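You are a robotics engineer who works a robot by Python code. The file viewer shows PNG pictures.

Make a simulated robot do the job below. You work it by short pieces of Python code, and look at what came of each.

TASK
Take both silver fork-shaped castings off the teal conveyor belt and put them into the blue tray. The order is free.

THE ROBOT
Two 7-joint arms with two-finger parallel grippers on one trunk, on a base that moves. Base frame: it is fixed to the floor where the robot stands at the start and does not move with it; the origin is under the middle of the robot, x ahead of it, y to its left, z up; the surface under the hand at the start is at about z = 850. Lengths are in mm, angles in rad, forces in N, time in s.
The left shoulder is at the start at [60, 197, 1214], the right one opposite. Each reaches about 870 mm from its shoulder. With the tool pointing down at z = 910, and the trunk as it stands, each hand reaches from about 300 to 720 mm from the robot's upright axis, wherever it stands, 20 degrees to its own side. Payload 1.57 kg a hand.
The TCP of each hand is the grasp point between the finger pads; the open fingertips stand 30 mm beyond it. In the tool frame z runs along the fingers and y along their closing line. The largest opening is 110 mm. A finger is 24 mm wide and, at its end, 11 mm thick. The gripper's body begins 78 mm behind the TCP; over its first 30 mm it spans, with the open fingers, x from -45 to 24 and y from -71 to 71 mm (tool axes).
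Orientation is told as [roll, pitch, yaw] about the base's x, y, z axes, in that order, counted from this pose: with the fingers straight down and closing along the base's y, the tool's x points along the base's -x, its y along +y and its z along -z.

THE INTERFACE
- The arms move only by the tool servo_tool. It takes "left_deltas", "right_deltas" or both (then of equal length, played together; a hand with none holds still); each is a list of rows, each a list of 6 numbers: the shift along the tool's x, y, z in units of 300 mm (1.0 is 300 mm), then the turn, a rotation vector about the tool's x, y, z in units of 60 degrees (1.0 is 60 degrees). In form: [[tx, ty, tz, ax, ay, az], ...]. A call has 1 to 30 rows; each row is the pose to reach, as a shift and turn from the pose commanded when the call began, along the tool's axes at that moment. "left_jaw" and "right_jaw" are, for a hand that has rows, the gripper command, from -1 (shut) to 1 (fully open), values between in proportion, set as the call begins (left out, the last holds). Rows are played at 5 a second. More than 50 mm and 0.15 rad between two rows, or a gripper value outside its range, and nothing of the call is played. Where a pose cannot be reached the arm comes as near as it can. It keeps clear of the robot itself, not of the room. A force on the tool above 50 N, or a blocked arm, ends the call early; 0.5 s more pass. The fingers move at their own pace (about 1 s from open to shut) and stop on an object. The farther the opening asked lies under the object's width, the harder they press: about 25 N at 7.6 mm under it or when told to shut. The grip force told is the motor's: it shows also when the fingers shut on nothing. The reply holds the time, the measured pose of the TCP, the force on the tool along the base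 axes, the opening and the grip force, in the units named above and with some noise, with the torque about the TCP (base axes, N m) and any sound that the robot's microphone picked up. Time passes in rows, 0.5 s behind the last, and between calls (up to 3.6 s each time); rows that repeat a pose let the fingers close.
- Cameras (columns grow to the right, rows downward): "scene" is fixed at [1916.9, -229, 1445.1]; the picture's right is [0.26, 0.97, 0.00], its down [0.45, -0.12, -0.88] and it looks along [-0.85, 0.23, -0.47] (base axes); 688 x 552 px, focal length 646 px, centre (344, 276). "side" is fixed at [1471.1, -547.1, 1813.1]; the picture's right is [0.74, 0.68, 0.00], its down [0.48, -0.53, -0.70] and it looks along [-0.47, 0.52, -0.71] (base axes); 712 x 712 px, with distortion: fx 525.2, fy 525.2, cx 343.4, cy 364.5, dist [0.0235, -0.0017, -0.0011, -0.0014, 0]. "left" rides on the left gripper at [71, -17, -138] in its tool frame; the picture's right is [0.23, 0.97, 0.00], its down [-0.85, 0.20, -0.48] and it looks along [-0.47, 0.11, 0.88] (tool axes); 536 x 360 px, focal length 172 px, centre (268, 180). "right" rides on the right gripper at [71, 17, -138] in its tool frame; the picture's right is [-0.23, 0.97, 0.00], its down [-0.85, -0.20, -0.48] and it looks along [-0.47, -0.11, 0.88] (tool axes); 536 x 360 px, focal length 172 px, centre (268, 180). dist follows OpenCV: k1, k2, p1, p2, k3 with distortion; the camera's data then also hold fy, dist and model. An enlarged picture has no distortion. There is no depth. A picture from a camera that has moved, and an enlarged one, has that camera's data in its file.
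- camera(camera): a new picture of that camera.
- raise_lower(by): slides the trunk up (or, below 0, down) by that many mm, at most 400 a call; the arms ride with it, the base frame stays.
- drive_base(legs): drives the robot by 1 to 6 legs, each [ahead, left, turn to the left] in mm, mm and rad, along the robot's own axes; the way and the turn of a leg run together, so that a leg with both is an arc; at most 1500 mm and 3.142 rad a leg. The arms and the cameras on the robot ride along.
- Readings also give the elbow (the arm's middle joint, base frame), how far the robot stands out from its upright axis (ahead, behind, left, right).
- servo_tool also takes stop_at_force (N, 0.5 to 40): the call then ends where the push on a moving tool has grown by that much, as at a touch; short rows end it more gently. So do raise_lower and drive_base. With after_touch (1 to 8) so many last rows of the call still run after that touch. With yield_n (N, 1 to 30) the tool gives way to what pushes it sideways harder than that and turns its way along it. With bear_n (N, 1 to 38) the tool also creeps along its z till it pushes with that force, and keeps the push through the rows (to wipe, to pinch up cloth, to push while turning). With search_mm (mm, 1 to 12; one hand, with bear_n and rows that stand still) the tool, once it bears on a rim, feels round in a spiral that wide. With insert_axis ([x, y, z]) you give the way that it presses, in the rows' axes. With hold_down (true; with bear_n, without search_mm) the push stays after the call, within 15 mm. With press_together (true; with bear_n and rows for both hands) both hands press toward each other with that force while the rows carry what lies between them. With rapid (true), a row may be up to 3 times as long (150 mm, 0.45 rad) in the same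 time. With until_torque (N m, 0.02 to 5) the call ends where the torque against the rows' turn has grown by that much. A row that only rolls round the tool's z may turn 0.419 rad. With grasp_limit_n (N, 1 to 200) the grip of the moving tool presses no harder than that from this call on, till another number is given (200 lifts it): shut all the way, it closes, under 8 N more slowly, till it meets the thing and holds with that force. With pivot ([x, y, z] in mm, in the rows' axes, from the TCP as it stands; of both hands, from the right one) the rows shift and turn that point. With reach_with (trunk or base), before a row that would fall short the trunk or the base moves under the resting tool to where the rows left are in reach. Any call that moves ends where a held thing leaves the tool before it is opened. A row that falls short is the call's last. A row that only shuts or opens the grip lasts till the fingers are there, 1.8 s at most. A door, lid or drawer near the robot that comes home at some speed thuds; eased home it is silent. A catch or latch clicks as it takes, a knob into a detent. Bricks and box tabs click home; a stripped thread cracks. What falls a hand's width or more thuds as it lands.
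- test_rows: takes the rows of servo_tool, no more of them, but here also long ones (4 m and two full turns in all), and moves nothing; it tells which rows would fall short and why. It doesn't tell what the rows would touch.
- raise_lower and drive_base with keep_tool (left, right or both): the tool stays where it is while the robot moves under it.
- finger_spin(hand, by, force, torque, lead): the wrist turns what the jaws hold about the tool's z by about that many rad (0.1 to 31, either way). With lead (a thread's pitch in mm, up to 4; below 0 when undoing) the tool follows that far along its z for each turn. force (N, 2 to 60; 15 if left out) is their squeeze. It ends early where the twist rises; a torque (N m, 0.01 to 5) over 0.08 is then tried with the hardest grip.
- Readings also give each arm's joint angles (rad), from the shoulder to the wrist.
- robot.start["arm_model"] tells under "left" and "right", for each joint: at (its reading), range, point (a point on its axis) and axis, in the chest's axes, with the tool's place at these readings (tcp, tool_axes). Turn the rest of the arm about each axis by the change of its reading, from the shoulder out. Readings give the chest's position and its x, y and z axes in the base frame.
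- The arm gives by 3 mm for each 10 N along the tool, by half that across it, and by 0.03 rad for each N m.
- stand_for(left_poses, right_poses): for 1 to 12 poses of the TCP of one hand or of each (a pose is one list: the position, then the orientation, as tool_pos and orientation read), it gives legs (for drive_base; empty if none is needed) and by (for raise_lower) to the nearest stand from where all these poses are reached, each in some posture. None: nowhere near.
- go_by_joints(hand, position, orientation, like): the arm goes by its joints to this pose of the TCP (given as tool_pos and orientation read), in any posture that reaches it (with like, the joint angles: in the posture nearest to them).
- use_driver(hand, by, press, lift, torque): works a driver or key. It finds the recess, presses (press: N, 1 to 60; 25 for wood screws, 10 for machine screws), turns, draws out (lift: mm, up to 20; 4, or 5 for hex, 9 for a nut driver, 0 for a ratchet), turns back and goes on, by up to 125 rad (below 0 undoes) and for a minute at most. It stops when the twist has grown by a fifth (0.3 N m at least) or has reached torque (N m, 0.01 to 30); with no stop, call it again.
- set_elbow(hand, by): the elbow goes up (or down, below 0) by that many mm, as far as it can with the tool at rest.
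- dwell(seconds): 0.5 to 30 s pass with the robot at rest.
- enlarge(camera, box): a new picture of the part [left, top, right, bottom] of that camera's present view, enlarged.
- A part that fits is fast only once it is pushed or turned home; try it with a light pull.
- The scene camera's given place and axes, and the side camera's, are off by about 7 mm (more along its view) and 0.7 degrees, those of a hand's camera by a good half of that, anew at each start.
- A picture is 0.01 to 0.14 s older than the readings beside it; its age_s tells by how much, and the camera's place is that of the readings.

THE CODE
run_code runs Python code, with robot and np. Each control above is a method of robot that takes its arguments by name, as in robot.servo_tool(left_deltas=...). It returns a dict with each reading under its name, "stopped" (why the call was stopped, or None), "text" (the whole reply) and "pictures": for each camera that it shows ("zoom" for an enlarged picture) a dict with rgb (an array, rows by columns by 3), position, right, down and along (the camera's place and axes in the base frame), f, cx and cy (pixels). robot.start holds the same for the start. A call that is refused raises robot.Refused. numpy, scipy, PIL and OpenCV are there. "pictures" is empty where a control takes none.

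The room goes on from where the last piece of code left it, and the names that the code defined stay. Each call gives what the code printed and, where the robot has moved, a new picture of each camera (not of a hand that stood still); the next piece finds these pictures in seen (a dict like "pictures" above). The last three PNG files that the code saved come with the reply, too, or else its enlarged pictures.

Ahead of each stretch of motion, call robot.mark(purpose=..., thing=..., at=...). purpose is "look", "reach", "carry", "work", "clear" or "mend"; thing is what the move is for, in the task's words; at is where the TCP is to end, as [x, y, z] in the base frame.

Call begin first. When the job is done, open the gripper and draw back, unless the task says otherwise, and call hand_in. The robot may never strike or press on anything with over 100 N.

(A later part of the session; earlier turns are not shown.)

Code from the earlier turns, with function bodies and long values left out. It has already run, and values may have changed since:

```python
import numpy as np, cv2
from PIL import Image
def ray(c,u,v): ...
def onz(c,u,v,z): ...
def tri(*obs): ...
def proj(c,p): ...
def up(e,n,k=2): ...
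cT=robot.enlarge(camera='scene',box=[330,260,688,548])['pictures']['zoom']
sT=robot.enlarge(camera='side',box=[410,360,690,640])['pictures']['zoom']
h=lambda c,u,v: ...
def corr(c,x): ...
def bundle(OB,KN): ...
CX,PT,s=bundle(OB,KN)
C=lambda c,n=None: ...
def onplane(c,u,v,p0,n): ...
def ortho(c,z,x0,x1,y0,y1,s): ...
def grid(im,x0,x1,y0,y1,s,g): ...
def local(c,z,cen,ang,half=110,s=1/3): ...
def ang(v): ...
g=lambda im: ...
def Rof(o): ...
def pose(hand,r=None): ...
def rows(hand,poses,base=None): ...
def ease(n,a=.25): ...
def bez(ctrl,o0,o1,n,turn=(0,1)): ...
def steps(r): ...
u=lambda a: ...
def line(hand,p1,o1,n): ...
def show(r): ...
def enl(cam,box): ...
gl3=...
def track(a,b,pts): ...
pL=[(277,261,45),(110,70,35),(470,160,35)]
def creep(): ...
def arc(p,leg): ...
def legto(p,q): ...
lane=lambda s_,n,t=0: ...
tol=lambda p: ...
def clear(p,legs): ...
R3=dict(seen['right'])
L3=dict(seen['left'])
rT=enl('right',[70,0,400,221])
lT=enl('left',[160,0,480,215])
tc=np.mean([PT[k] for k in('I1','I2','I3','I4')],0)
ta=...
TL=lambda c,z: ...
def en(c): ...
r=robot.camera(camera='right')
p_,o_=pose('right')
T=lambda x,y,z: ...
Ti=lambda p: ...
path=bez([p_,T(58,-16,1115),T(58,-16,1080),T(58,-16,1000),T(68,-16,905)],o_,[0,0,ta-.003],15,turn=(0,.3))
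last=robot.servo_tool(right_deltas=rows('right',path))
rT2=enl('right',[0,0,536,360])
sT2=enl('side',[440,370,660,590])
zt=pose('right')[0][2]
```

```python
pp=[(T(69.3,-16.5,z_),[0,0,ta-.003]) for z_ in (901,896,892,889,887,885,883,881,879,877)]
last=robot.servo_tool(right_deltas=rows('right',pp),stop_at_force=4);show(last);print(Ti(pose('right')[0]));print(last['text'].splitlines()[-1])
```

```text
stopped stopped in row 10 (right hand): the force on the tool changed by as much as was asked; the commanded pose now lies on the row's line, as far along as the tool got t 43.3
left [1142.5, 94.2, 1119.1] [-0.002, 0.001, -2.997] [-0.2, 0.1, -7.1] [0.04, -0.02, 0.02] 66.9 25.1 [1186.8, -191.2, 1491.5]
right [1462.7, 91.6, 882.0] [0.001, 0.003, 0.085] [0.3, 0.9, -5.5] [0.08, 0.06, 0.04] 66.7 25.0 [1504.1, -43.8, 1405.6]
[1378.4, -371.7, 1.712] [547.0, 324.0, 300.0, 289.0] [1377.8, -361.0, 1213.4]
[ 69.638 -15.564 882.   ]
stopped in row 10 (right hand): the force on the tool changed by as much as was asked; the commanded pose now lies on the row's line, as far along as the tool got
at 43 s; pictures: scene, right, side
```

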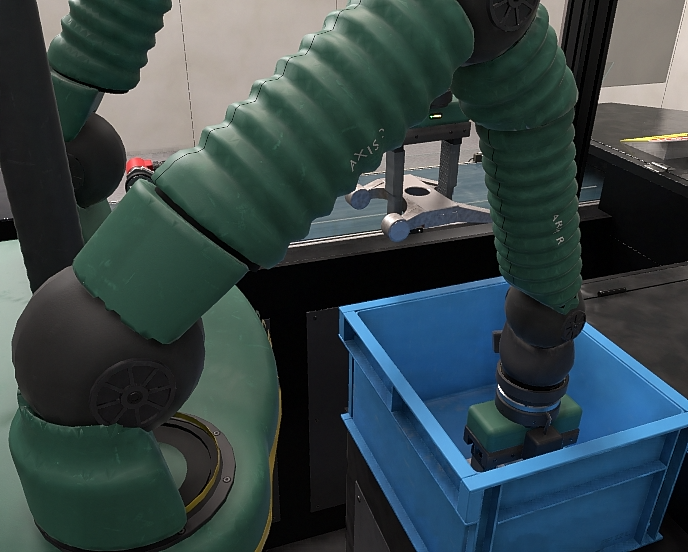

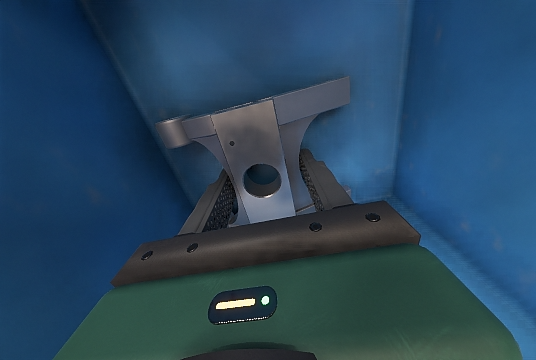

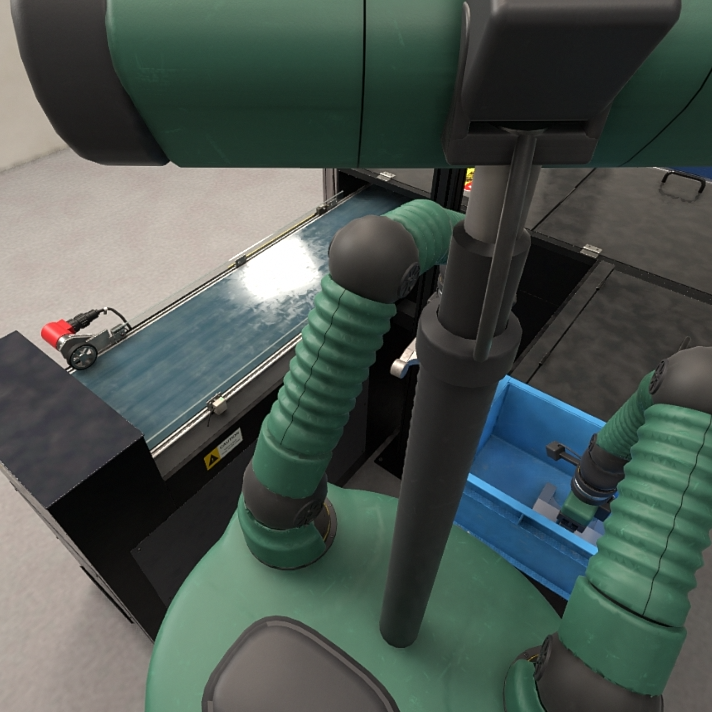

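```python
p_,o_=pose('right');pe=T(215,-40,1140)
path=[(p_,o_)]*2+bez([p_,p_+[0,0,130],p_+[0,0,250],p_+[0,0,262],pe],o_,o_,14)
for q,o in path:print(Ti(q).round(),end=' ')
RR=rows('right',path);t=robot.test_rows(right_deltas=RR)['text'];print(steps(RR),t)
if 'every row' in t:
    robot.mark(purpose='clear',thing='first silver fork-shaped casting',at=[float(x) for x in pe])
    last=robot.servo_tool(right_deltas=RR,right_jaw=0.65);show(last)
    sT3=enl('side',[440,370,660,590]);cT3=enl('scene',[330,260,688,548]);rT3=enl('right',[70,0,400,221]);a=enl('left',[134,50,402,230]);print(track(gl3,a,pL))
    Image.fromarray(np.hstack([TL(sT3,882),TL(rT3,882)])).save('o1.png')
    Image.fromarray(TL(cT3,882)).save('o2.png')
    pl,ol=pose('left');cB4=enl('scene',[335,130,505,266])
    Image.fromarray(np.hstack([local(C(a),pl[2]+2.7,pl,ol[2]-np.pi/2),local(C(cB4),pl[2]+2.7,pl,ol[2]-np.pi/2)])).save('o3.png')
```

```text
[ 70. -16. 882.] [ 70. -16. 882.] [ 70. -16. 887.] [ 70. -16. 902.] [ 70. -16. 927.] [ 70. -16. 962.] [ 70. -16. 997.] [  71.  -16. 1032.] [  74.  -16. 1067.] [  82.  -18. 1101.] [ 104.  -21. 1127.] [ 136.  -27. 1138.] [ 171.  -33. 1140.] [ 195.  -37. 1140.] [ 210.  -39. 1140.] [ 215.  -40. 1140.] (np.float64(34.971987234832845), np.float64(2.7706449602322867e-17)) every row is in reach
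stopped None t 47.3
left [1143.2, 93.2, 1119.3] [-0.004, 0.001, -2.997] [-0.1, -0.6, -6.9] [-0.01, -0.05, 0.02] 66.9 25.3 [1184.1, -192.1, 1494.1]
right [1611.7, 79.6, 1142.5] [-0.001, 0.003, 0.085] [-0.2, 0.6, 0.2] [0.0, 0.0, 0.03] 90.9 0.2 [1571.2, -206.0, 1517.6]
[1378.4, -371.7, 1.712] [546.0, 325.0, 300.0, 339.0] [1377.9, -363.6, 1212.2]
[(-0.4, 0.2, 0.94), (-0.3, 0.8, 0.8), (0.1, -0.3, 0.72)]
at 47 s; pictures: scene, right, side, o1.png, o2.png, o3.png
```

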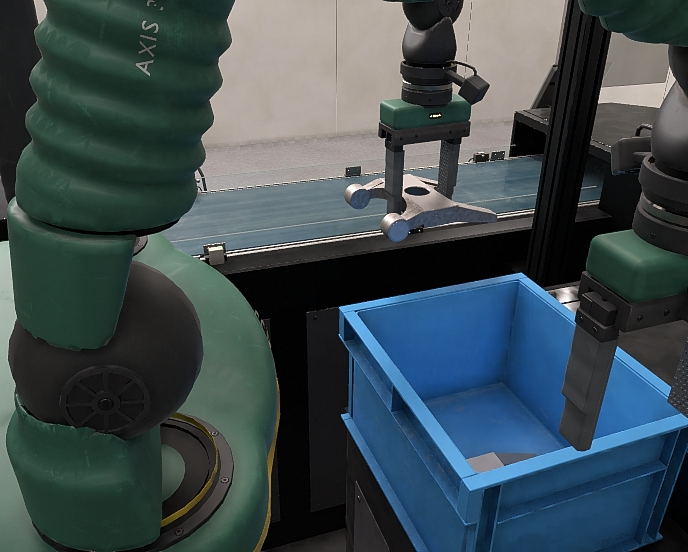

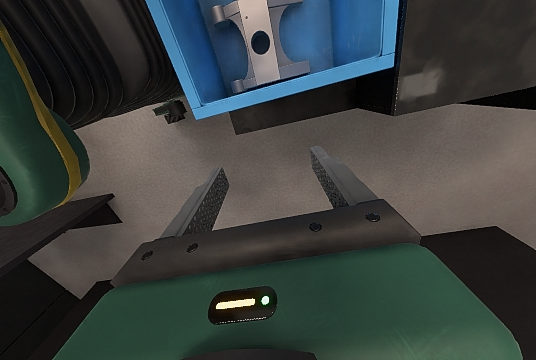

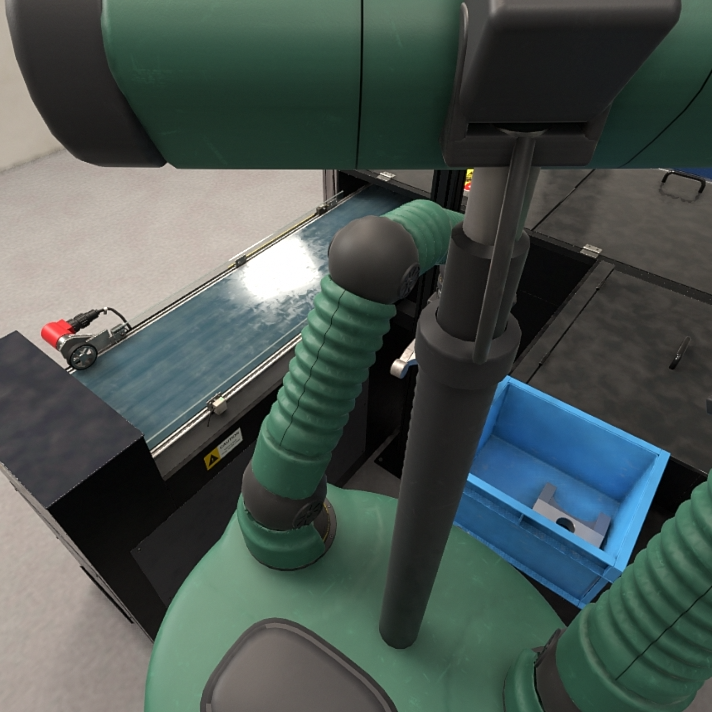

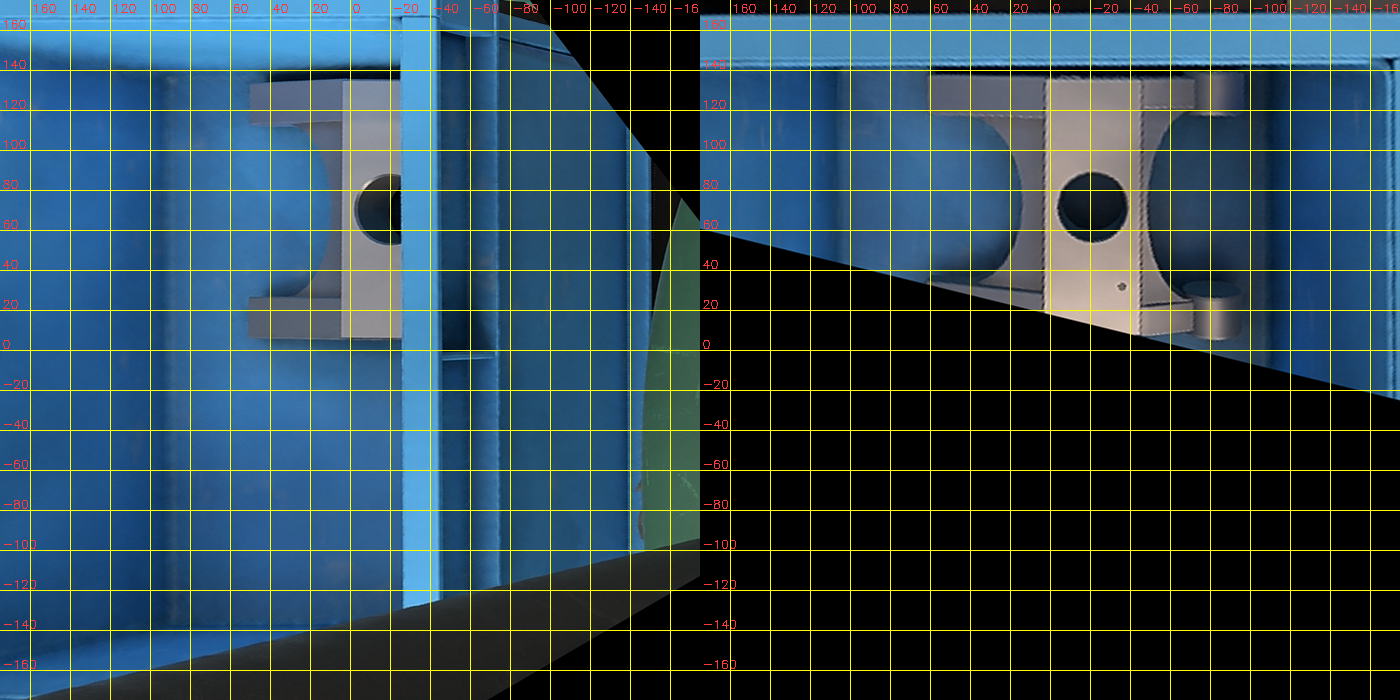

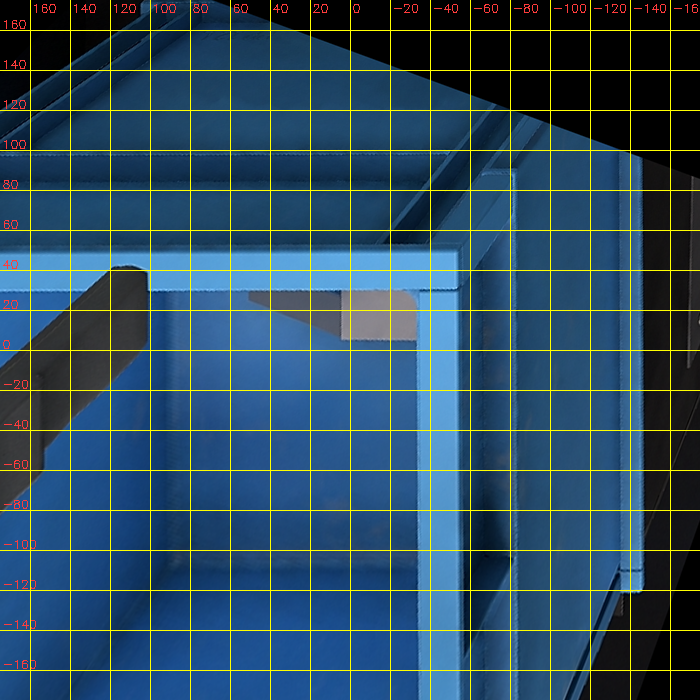

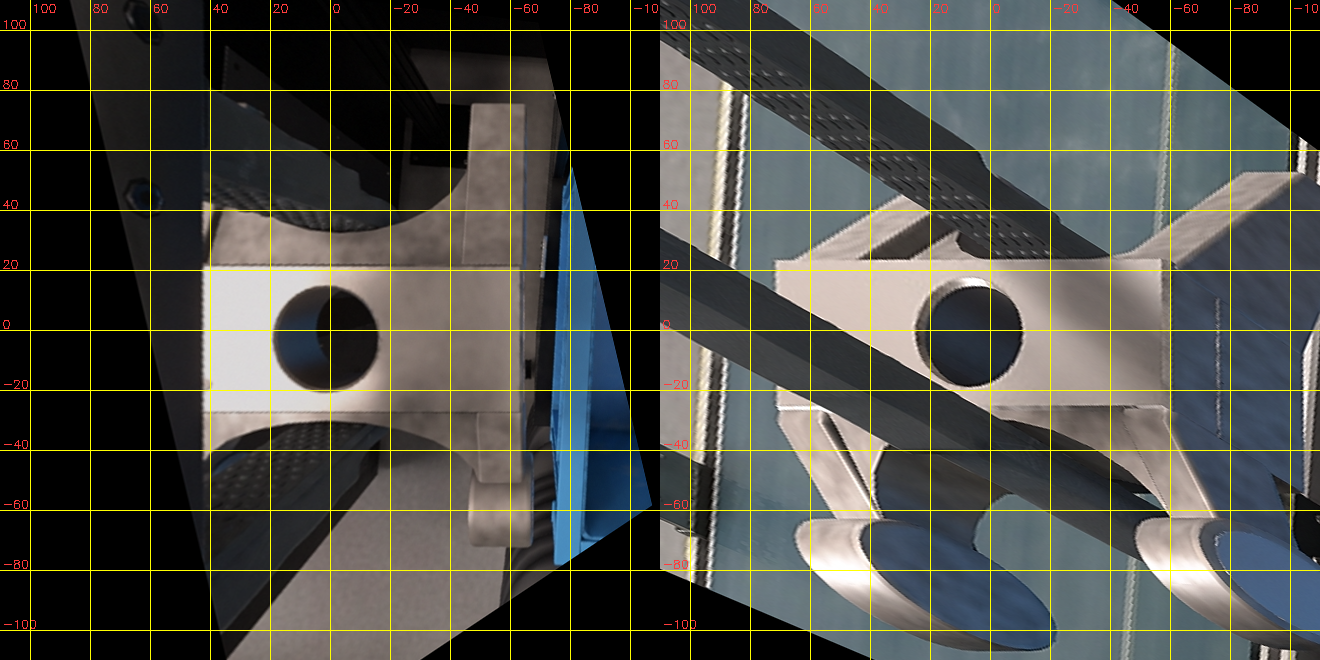

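```python
p_,o_=pose('left');yl=ta-np.pi-.003
path=bez([p_,T(-110,17,1135),T(-40,17,1135),T(-50,17,1090),T(-55,17,1010),T(-66,17,925)],o_,[0,0,yl],20,turn=(0,.45))
for q,o in path:print(Ti(q).round(),end=' ')
RL=rows('left',path);t=robot.test_rows(left_deltas=RL)['text'];print(steps(RL),t)
safe=all(Ti(q)[0]>-67 or q[2]>1078 for q,o in path);print(safe)
if 'every row' in t and safe:
    robot.mark(purpose='carry',thing='second silver fork-shaped casting',at=[float(x) for x in T(-67,17,880)])
    last=robot.servo_tool(left_deltas=RL);show(last);print(Ti(pose('left')[0]))
    zt=pose('left')[0][2]+2.7
    sT4=enl('side',[440,370,660,590]);cT4=enl('scene',[330,260,688,548]);lT4=enl('left',[0,0,536,360])
    Image.fromarray(np.vstack([np.hstack([TL(sT4,zt),TL(cT4,zt)]),np.hstack([TL(lT4,zt),TL(lT4,882)])])).save('o1.png')
```

```text
[-246.   15. 1120.] [-239.   15. 1120.] [-227.   15. 1122.] [-209.   16. 1123.] [-188.   16. 1125.] [-163.   16. 1127.] [-139.   16. 1127.] [-114.   17. 1125.] [ -91.   17. 1119.] [ -71.   17. 1105.] [ -60.   17. 1083.] [ -56.   17. 1059.] [ -55.   17. 1035.] [ -57.   17. 1010.] [-59.  17. 986.] [-61.  17. 964.] [-63.  17. 947.] [-65.  17. 935.] [-66.  17. 927.] [-66.  17. 925.] (np.float64(24.477902914730215), np.float64(0.00844269438270638)) every row is in reach
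True
stopped None t 52.4
left [1324.1, 112.9, 925.2] [0.002, -0.004, -3.051] [0.8, -0.3, -7.7] [0.01, 0.0, 0.0] 66.9 25.1 [1255.3, -93.8, 1396.0]
right [1612.0, 79.4, 1142.1] [-0.001, 0.003, 0.085] [0.2, 0.1, 0.1] [-0.04, -0.05, -0.01] 90.9 0.2 [1569.9, -204.3, 1518.2]
[1378.4, -371.7, 1.712] [541.0, 325.0, 300.0, 340.0] [1379.5, -364.8, 1214.3]
[-66.461  18.21  925.2  ]
at 52 s; pictures: scene, left, side, o1.png
```

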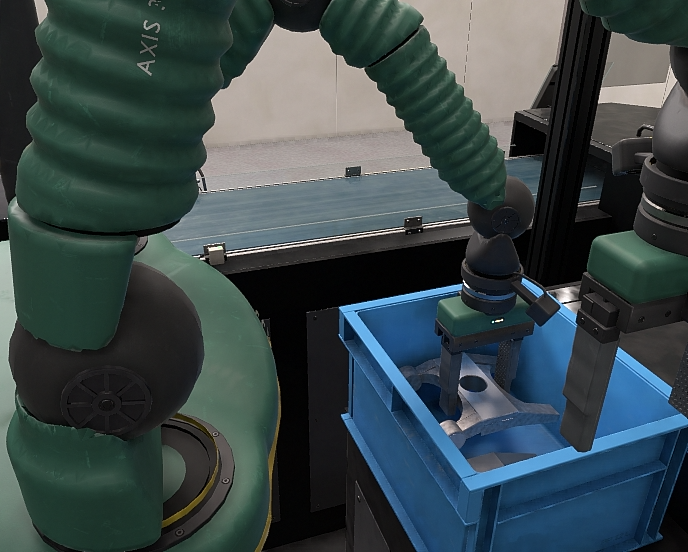

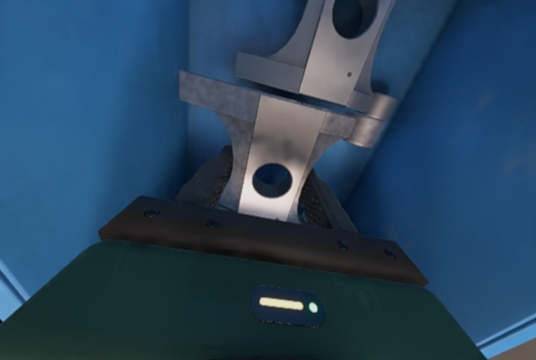

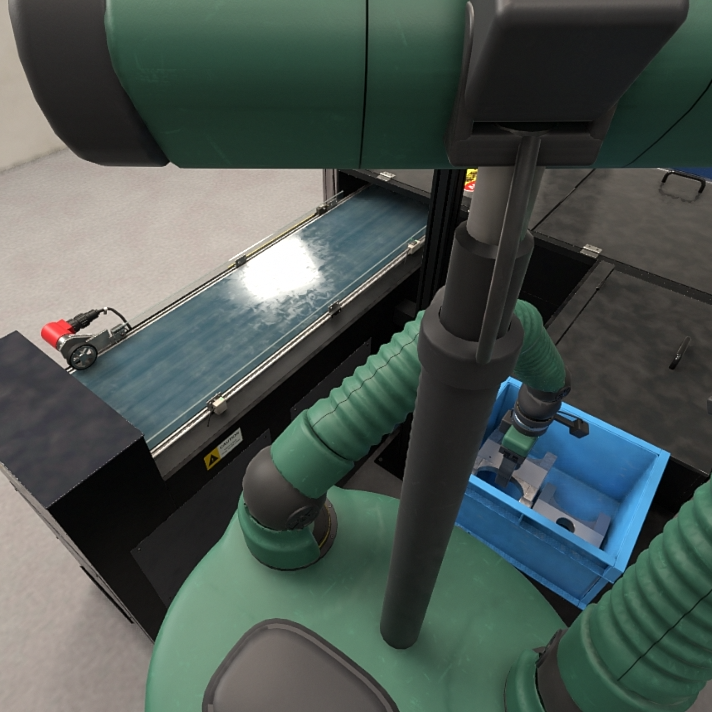

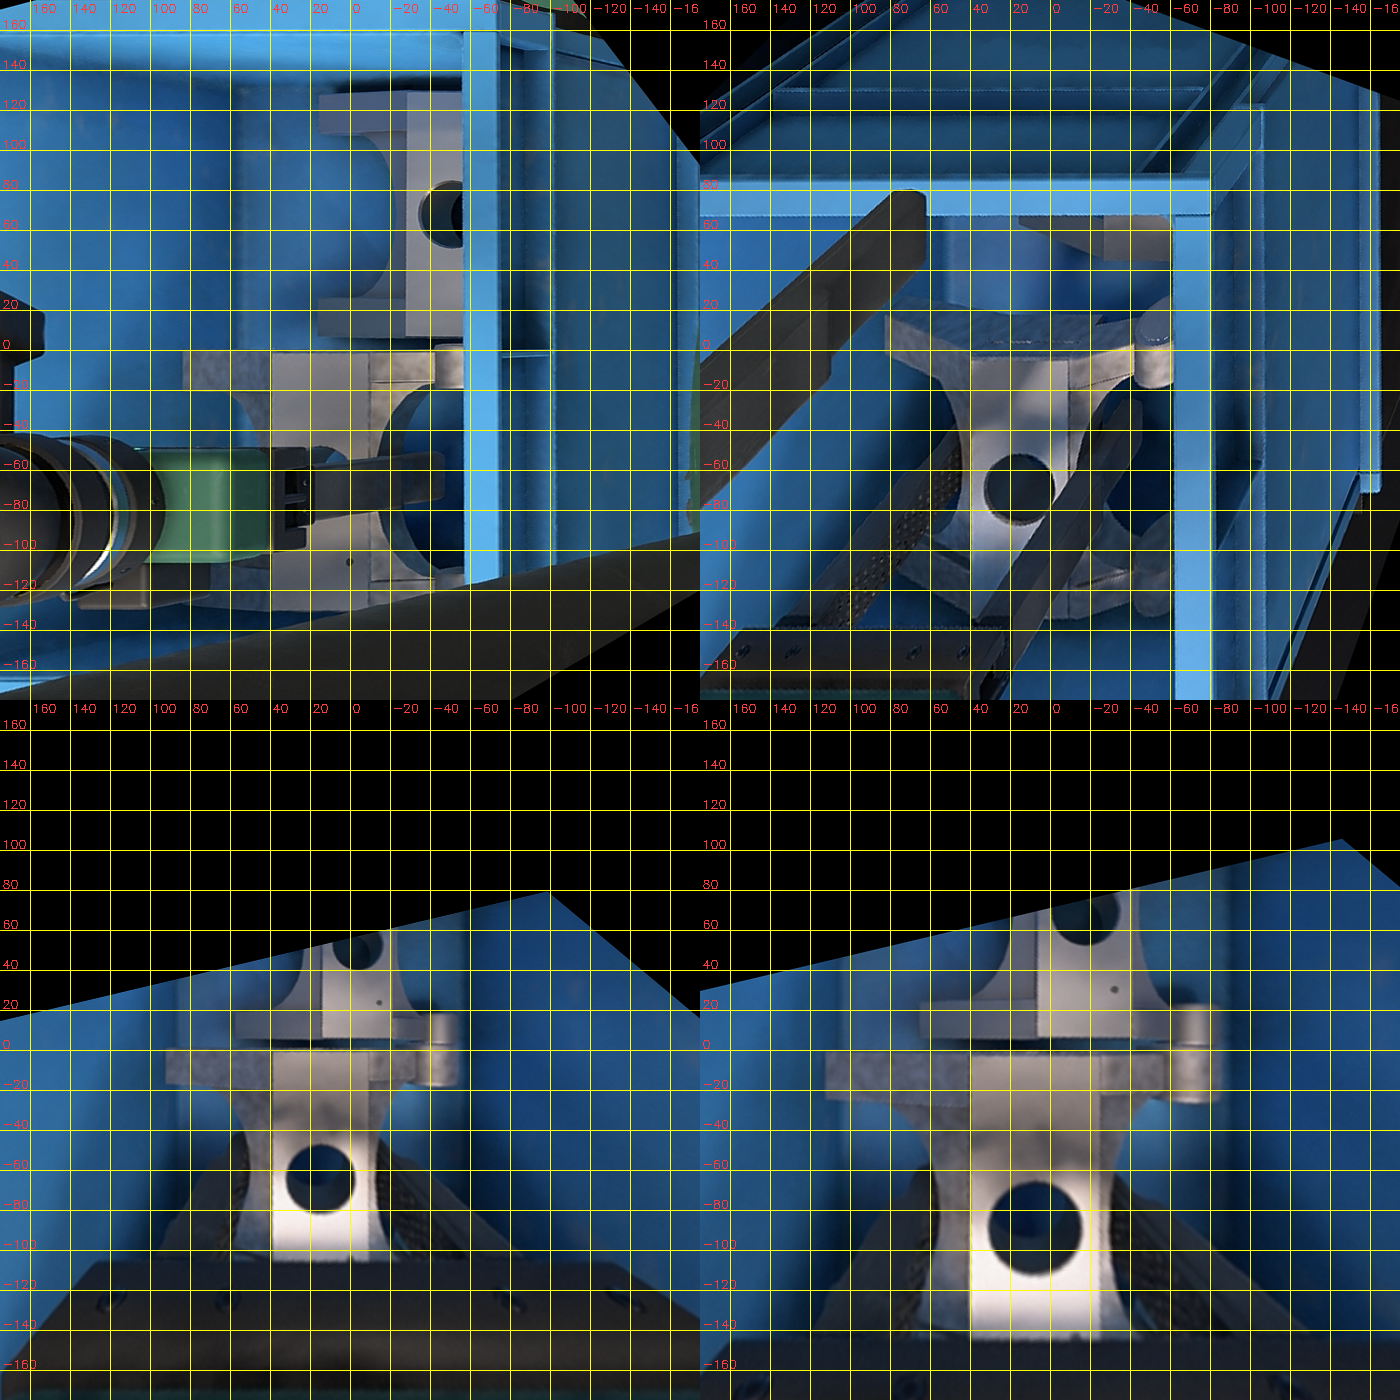

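```python
pp=[(T(x_,19,z_),[0,0,yl]) for x_,z_ in ((-68,920),(-69,915),(-69,910),(-69,905),(-69,900),(-69,895),(-69,890),(-69,886),(-69,883),(-69,881),(-69,879),(-69,877),(-69,875),(-69,873))]
last=robot.servo_tool(left_deltas=rows('left',pp),stop_at_force=4);show(last);print(Ti(pose('left')[0]))
e=enl('side',[440,370,660,590])
```

```text
stopped stopped in row 14 (left hand): the force on the tool changed by as much as was asked; the commanded pose now lies on the row's line, as far along as the tool got t 55.8
left [1322.3, 114.7, 878.2] [-0.001, -0.001, -3.061] [0.6, -0.5, -7.8] [0.05, 0.04, 0.03] 66.9 24.7 [1261.7, -77.6, 1364.8]
right [1611.9, 79.5, 1142.0] [-0.001, 0.003, 0.085] [-0.5, -0.1, 0.3] [0.01, -0.04, 0.02] 90.9 0.1 [1569.9, -204.3, 1518.2]
[1378.4, -371.8, 1.712] [542.0, 325.0, 300.0, 340.0] [1379.5, -364.9, 1214.2]
[-68.091  20.166 878.2  ]
at 56 s; pictures: scene, left, side, 095_zoom.png
```

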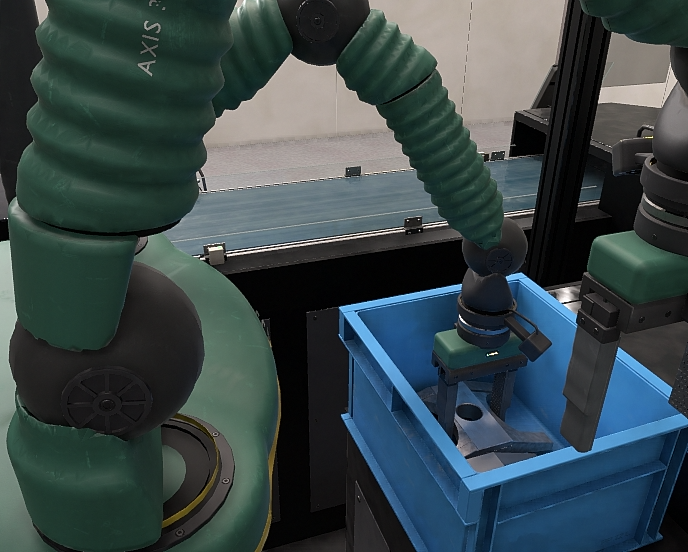

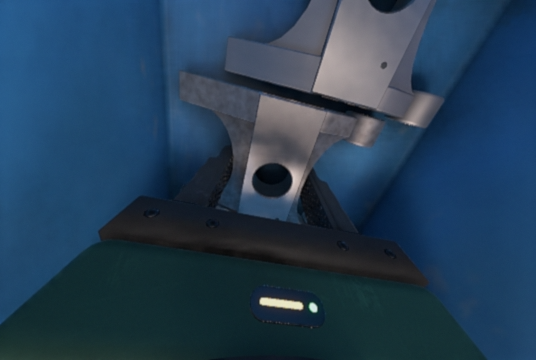

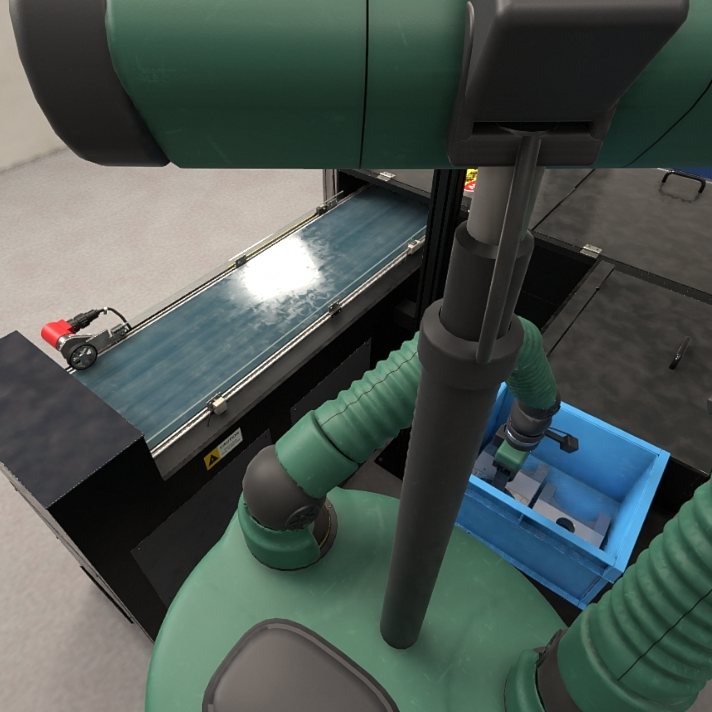

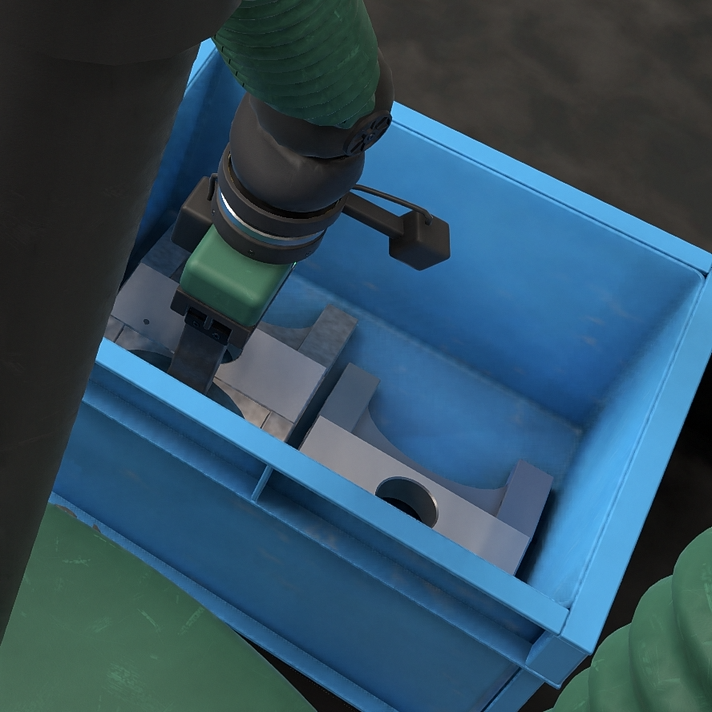

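```python
p_,o_=pose('left');pe=T(-75,-20,1150)
path=[(p_,o_)]*2+bez([p_,p_+[0,0,130],p_+[0,0,220],pe],o_,o_,11)
RL=rows('left',path);t=robot.test_rows(left_deltas=RL)['text'];print(steps(RL),t)
if 'every row' in t:
    robot.mark(purpose='clear',thing='second silver fork-shaped casting',at=[float(x) for x in pe])
    last=robot.servo_tool(left_deltas=RL,left_jaw=0.65);show(last)
    e=enl('side',[440,370,660,590]);e_=enl('left',[130,0,400,181]);c5=enl('scene',[330,260,688,548])
    print('tray shift px',track(cT,c5,[(45,105,25),(366,40,25),(275,430,30)]))
```

```text
(np.float64(33.75072924797621), np.float64(4.3642992185738675e-16)) every row is in reach
stopped None t 59.1
left [1317.2, 72.4, 1149.7] [-0.003, -0.001, -3.061] [-0.4, 0.5, 0.3] [0.01, -0.01, -0.01] 90.8 0.0 [1222.7, -212.2, 1496.9]
right [1611.9, 78.9, 1142.3] [-0.001, 0.003, 0.085] [-0.6, -0.8, 0.2] [0.03, -0.02, 0.0] 90.9 0.1 [1570.0, -200.7, 1517.6]
[1378.4, -371.7, 1.712] [506.0, 325.0, 300.0, 340.0] [1378.6, -364.4, 1214.3]
tray shift px [(-0.1, -0.1, 1.0), (-0.2, -0.1, 1.0), (0.2, -0.2, 0.93)]
at 59 s; pictures: scene, left, side, 099_zoom.png, 100_zoom.png, 101_zoom.png
```

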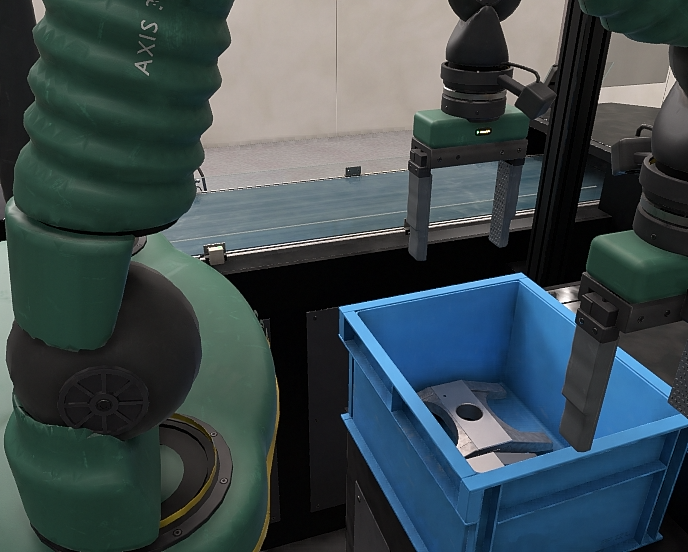

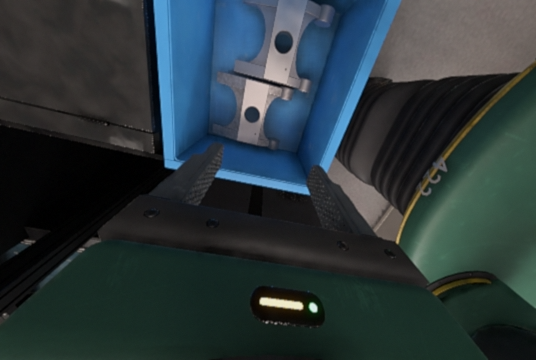

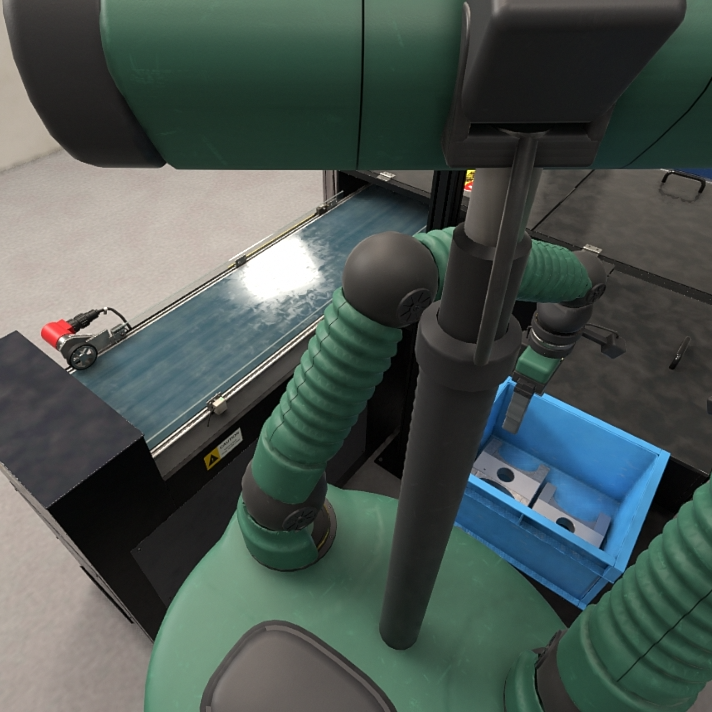

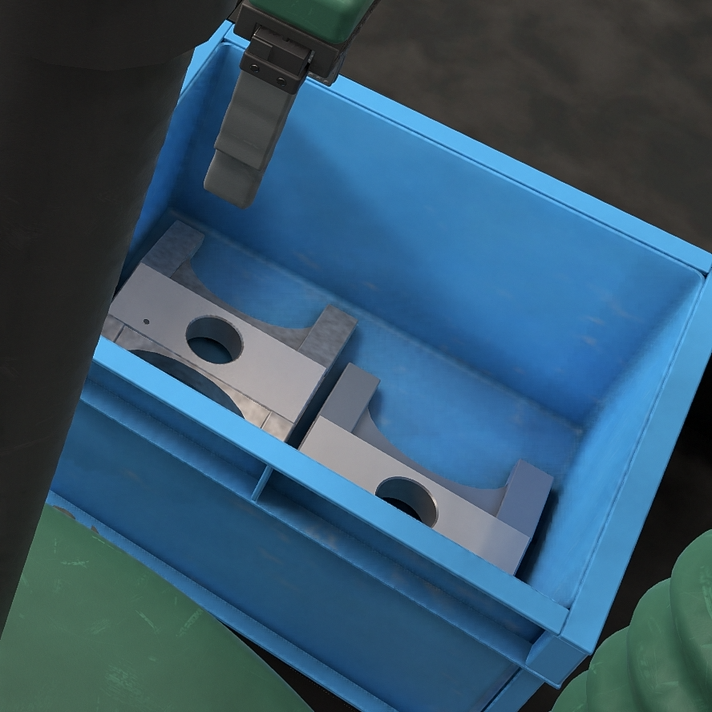

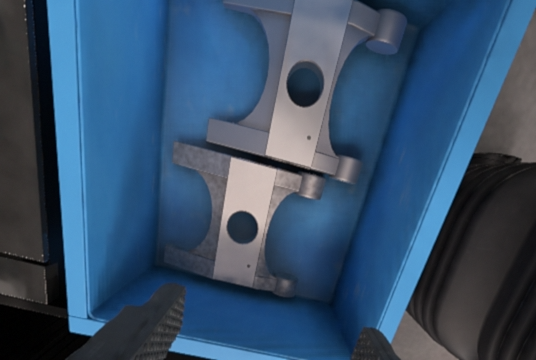

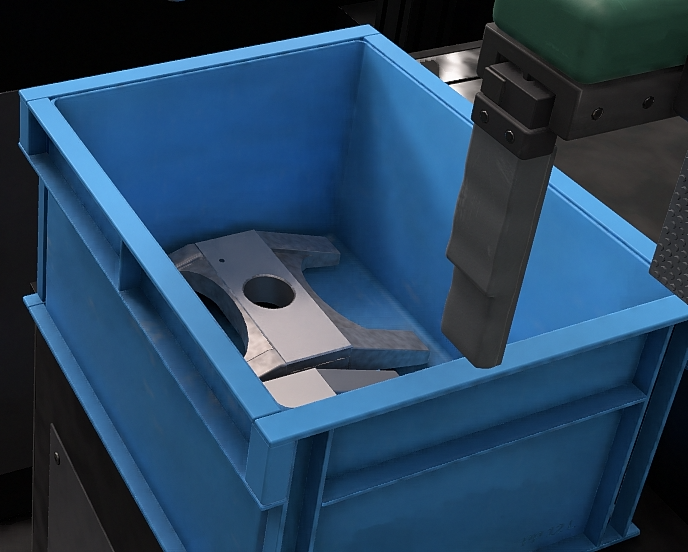

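Request:
hand_in()

```text
Handed in.
```

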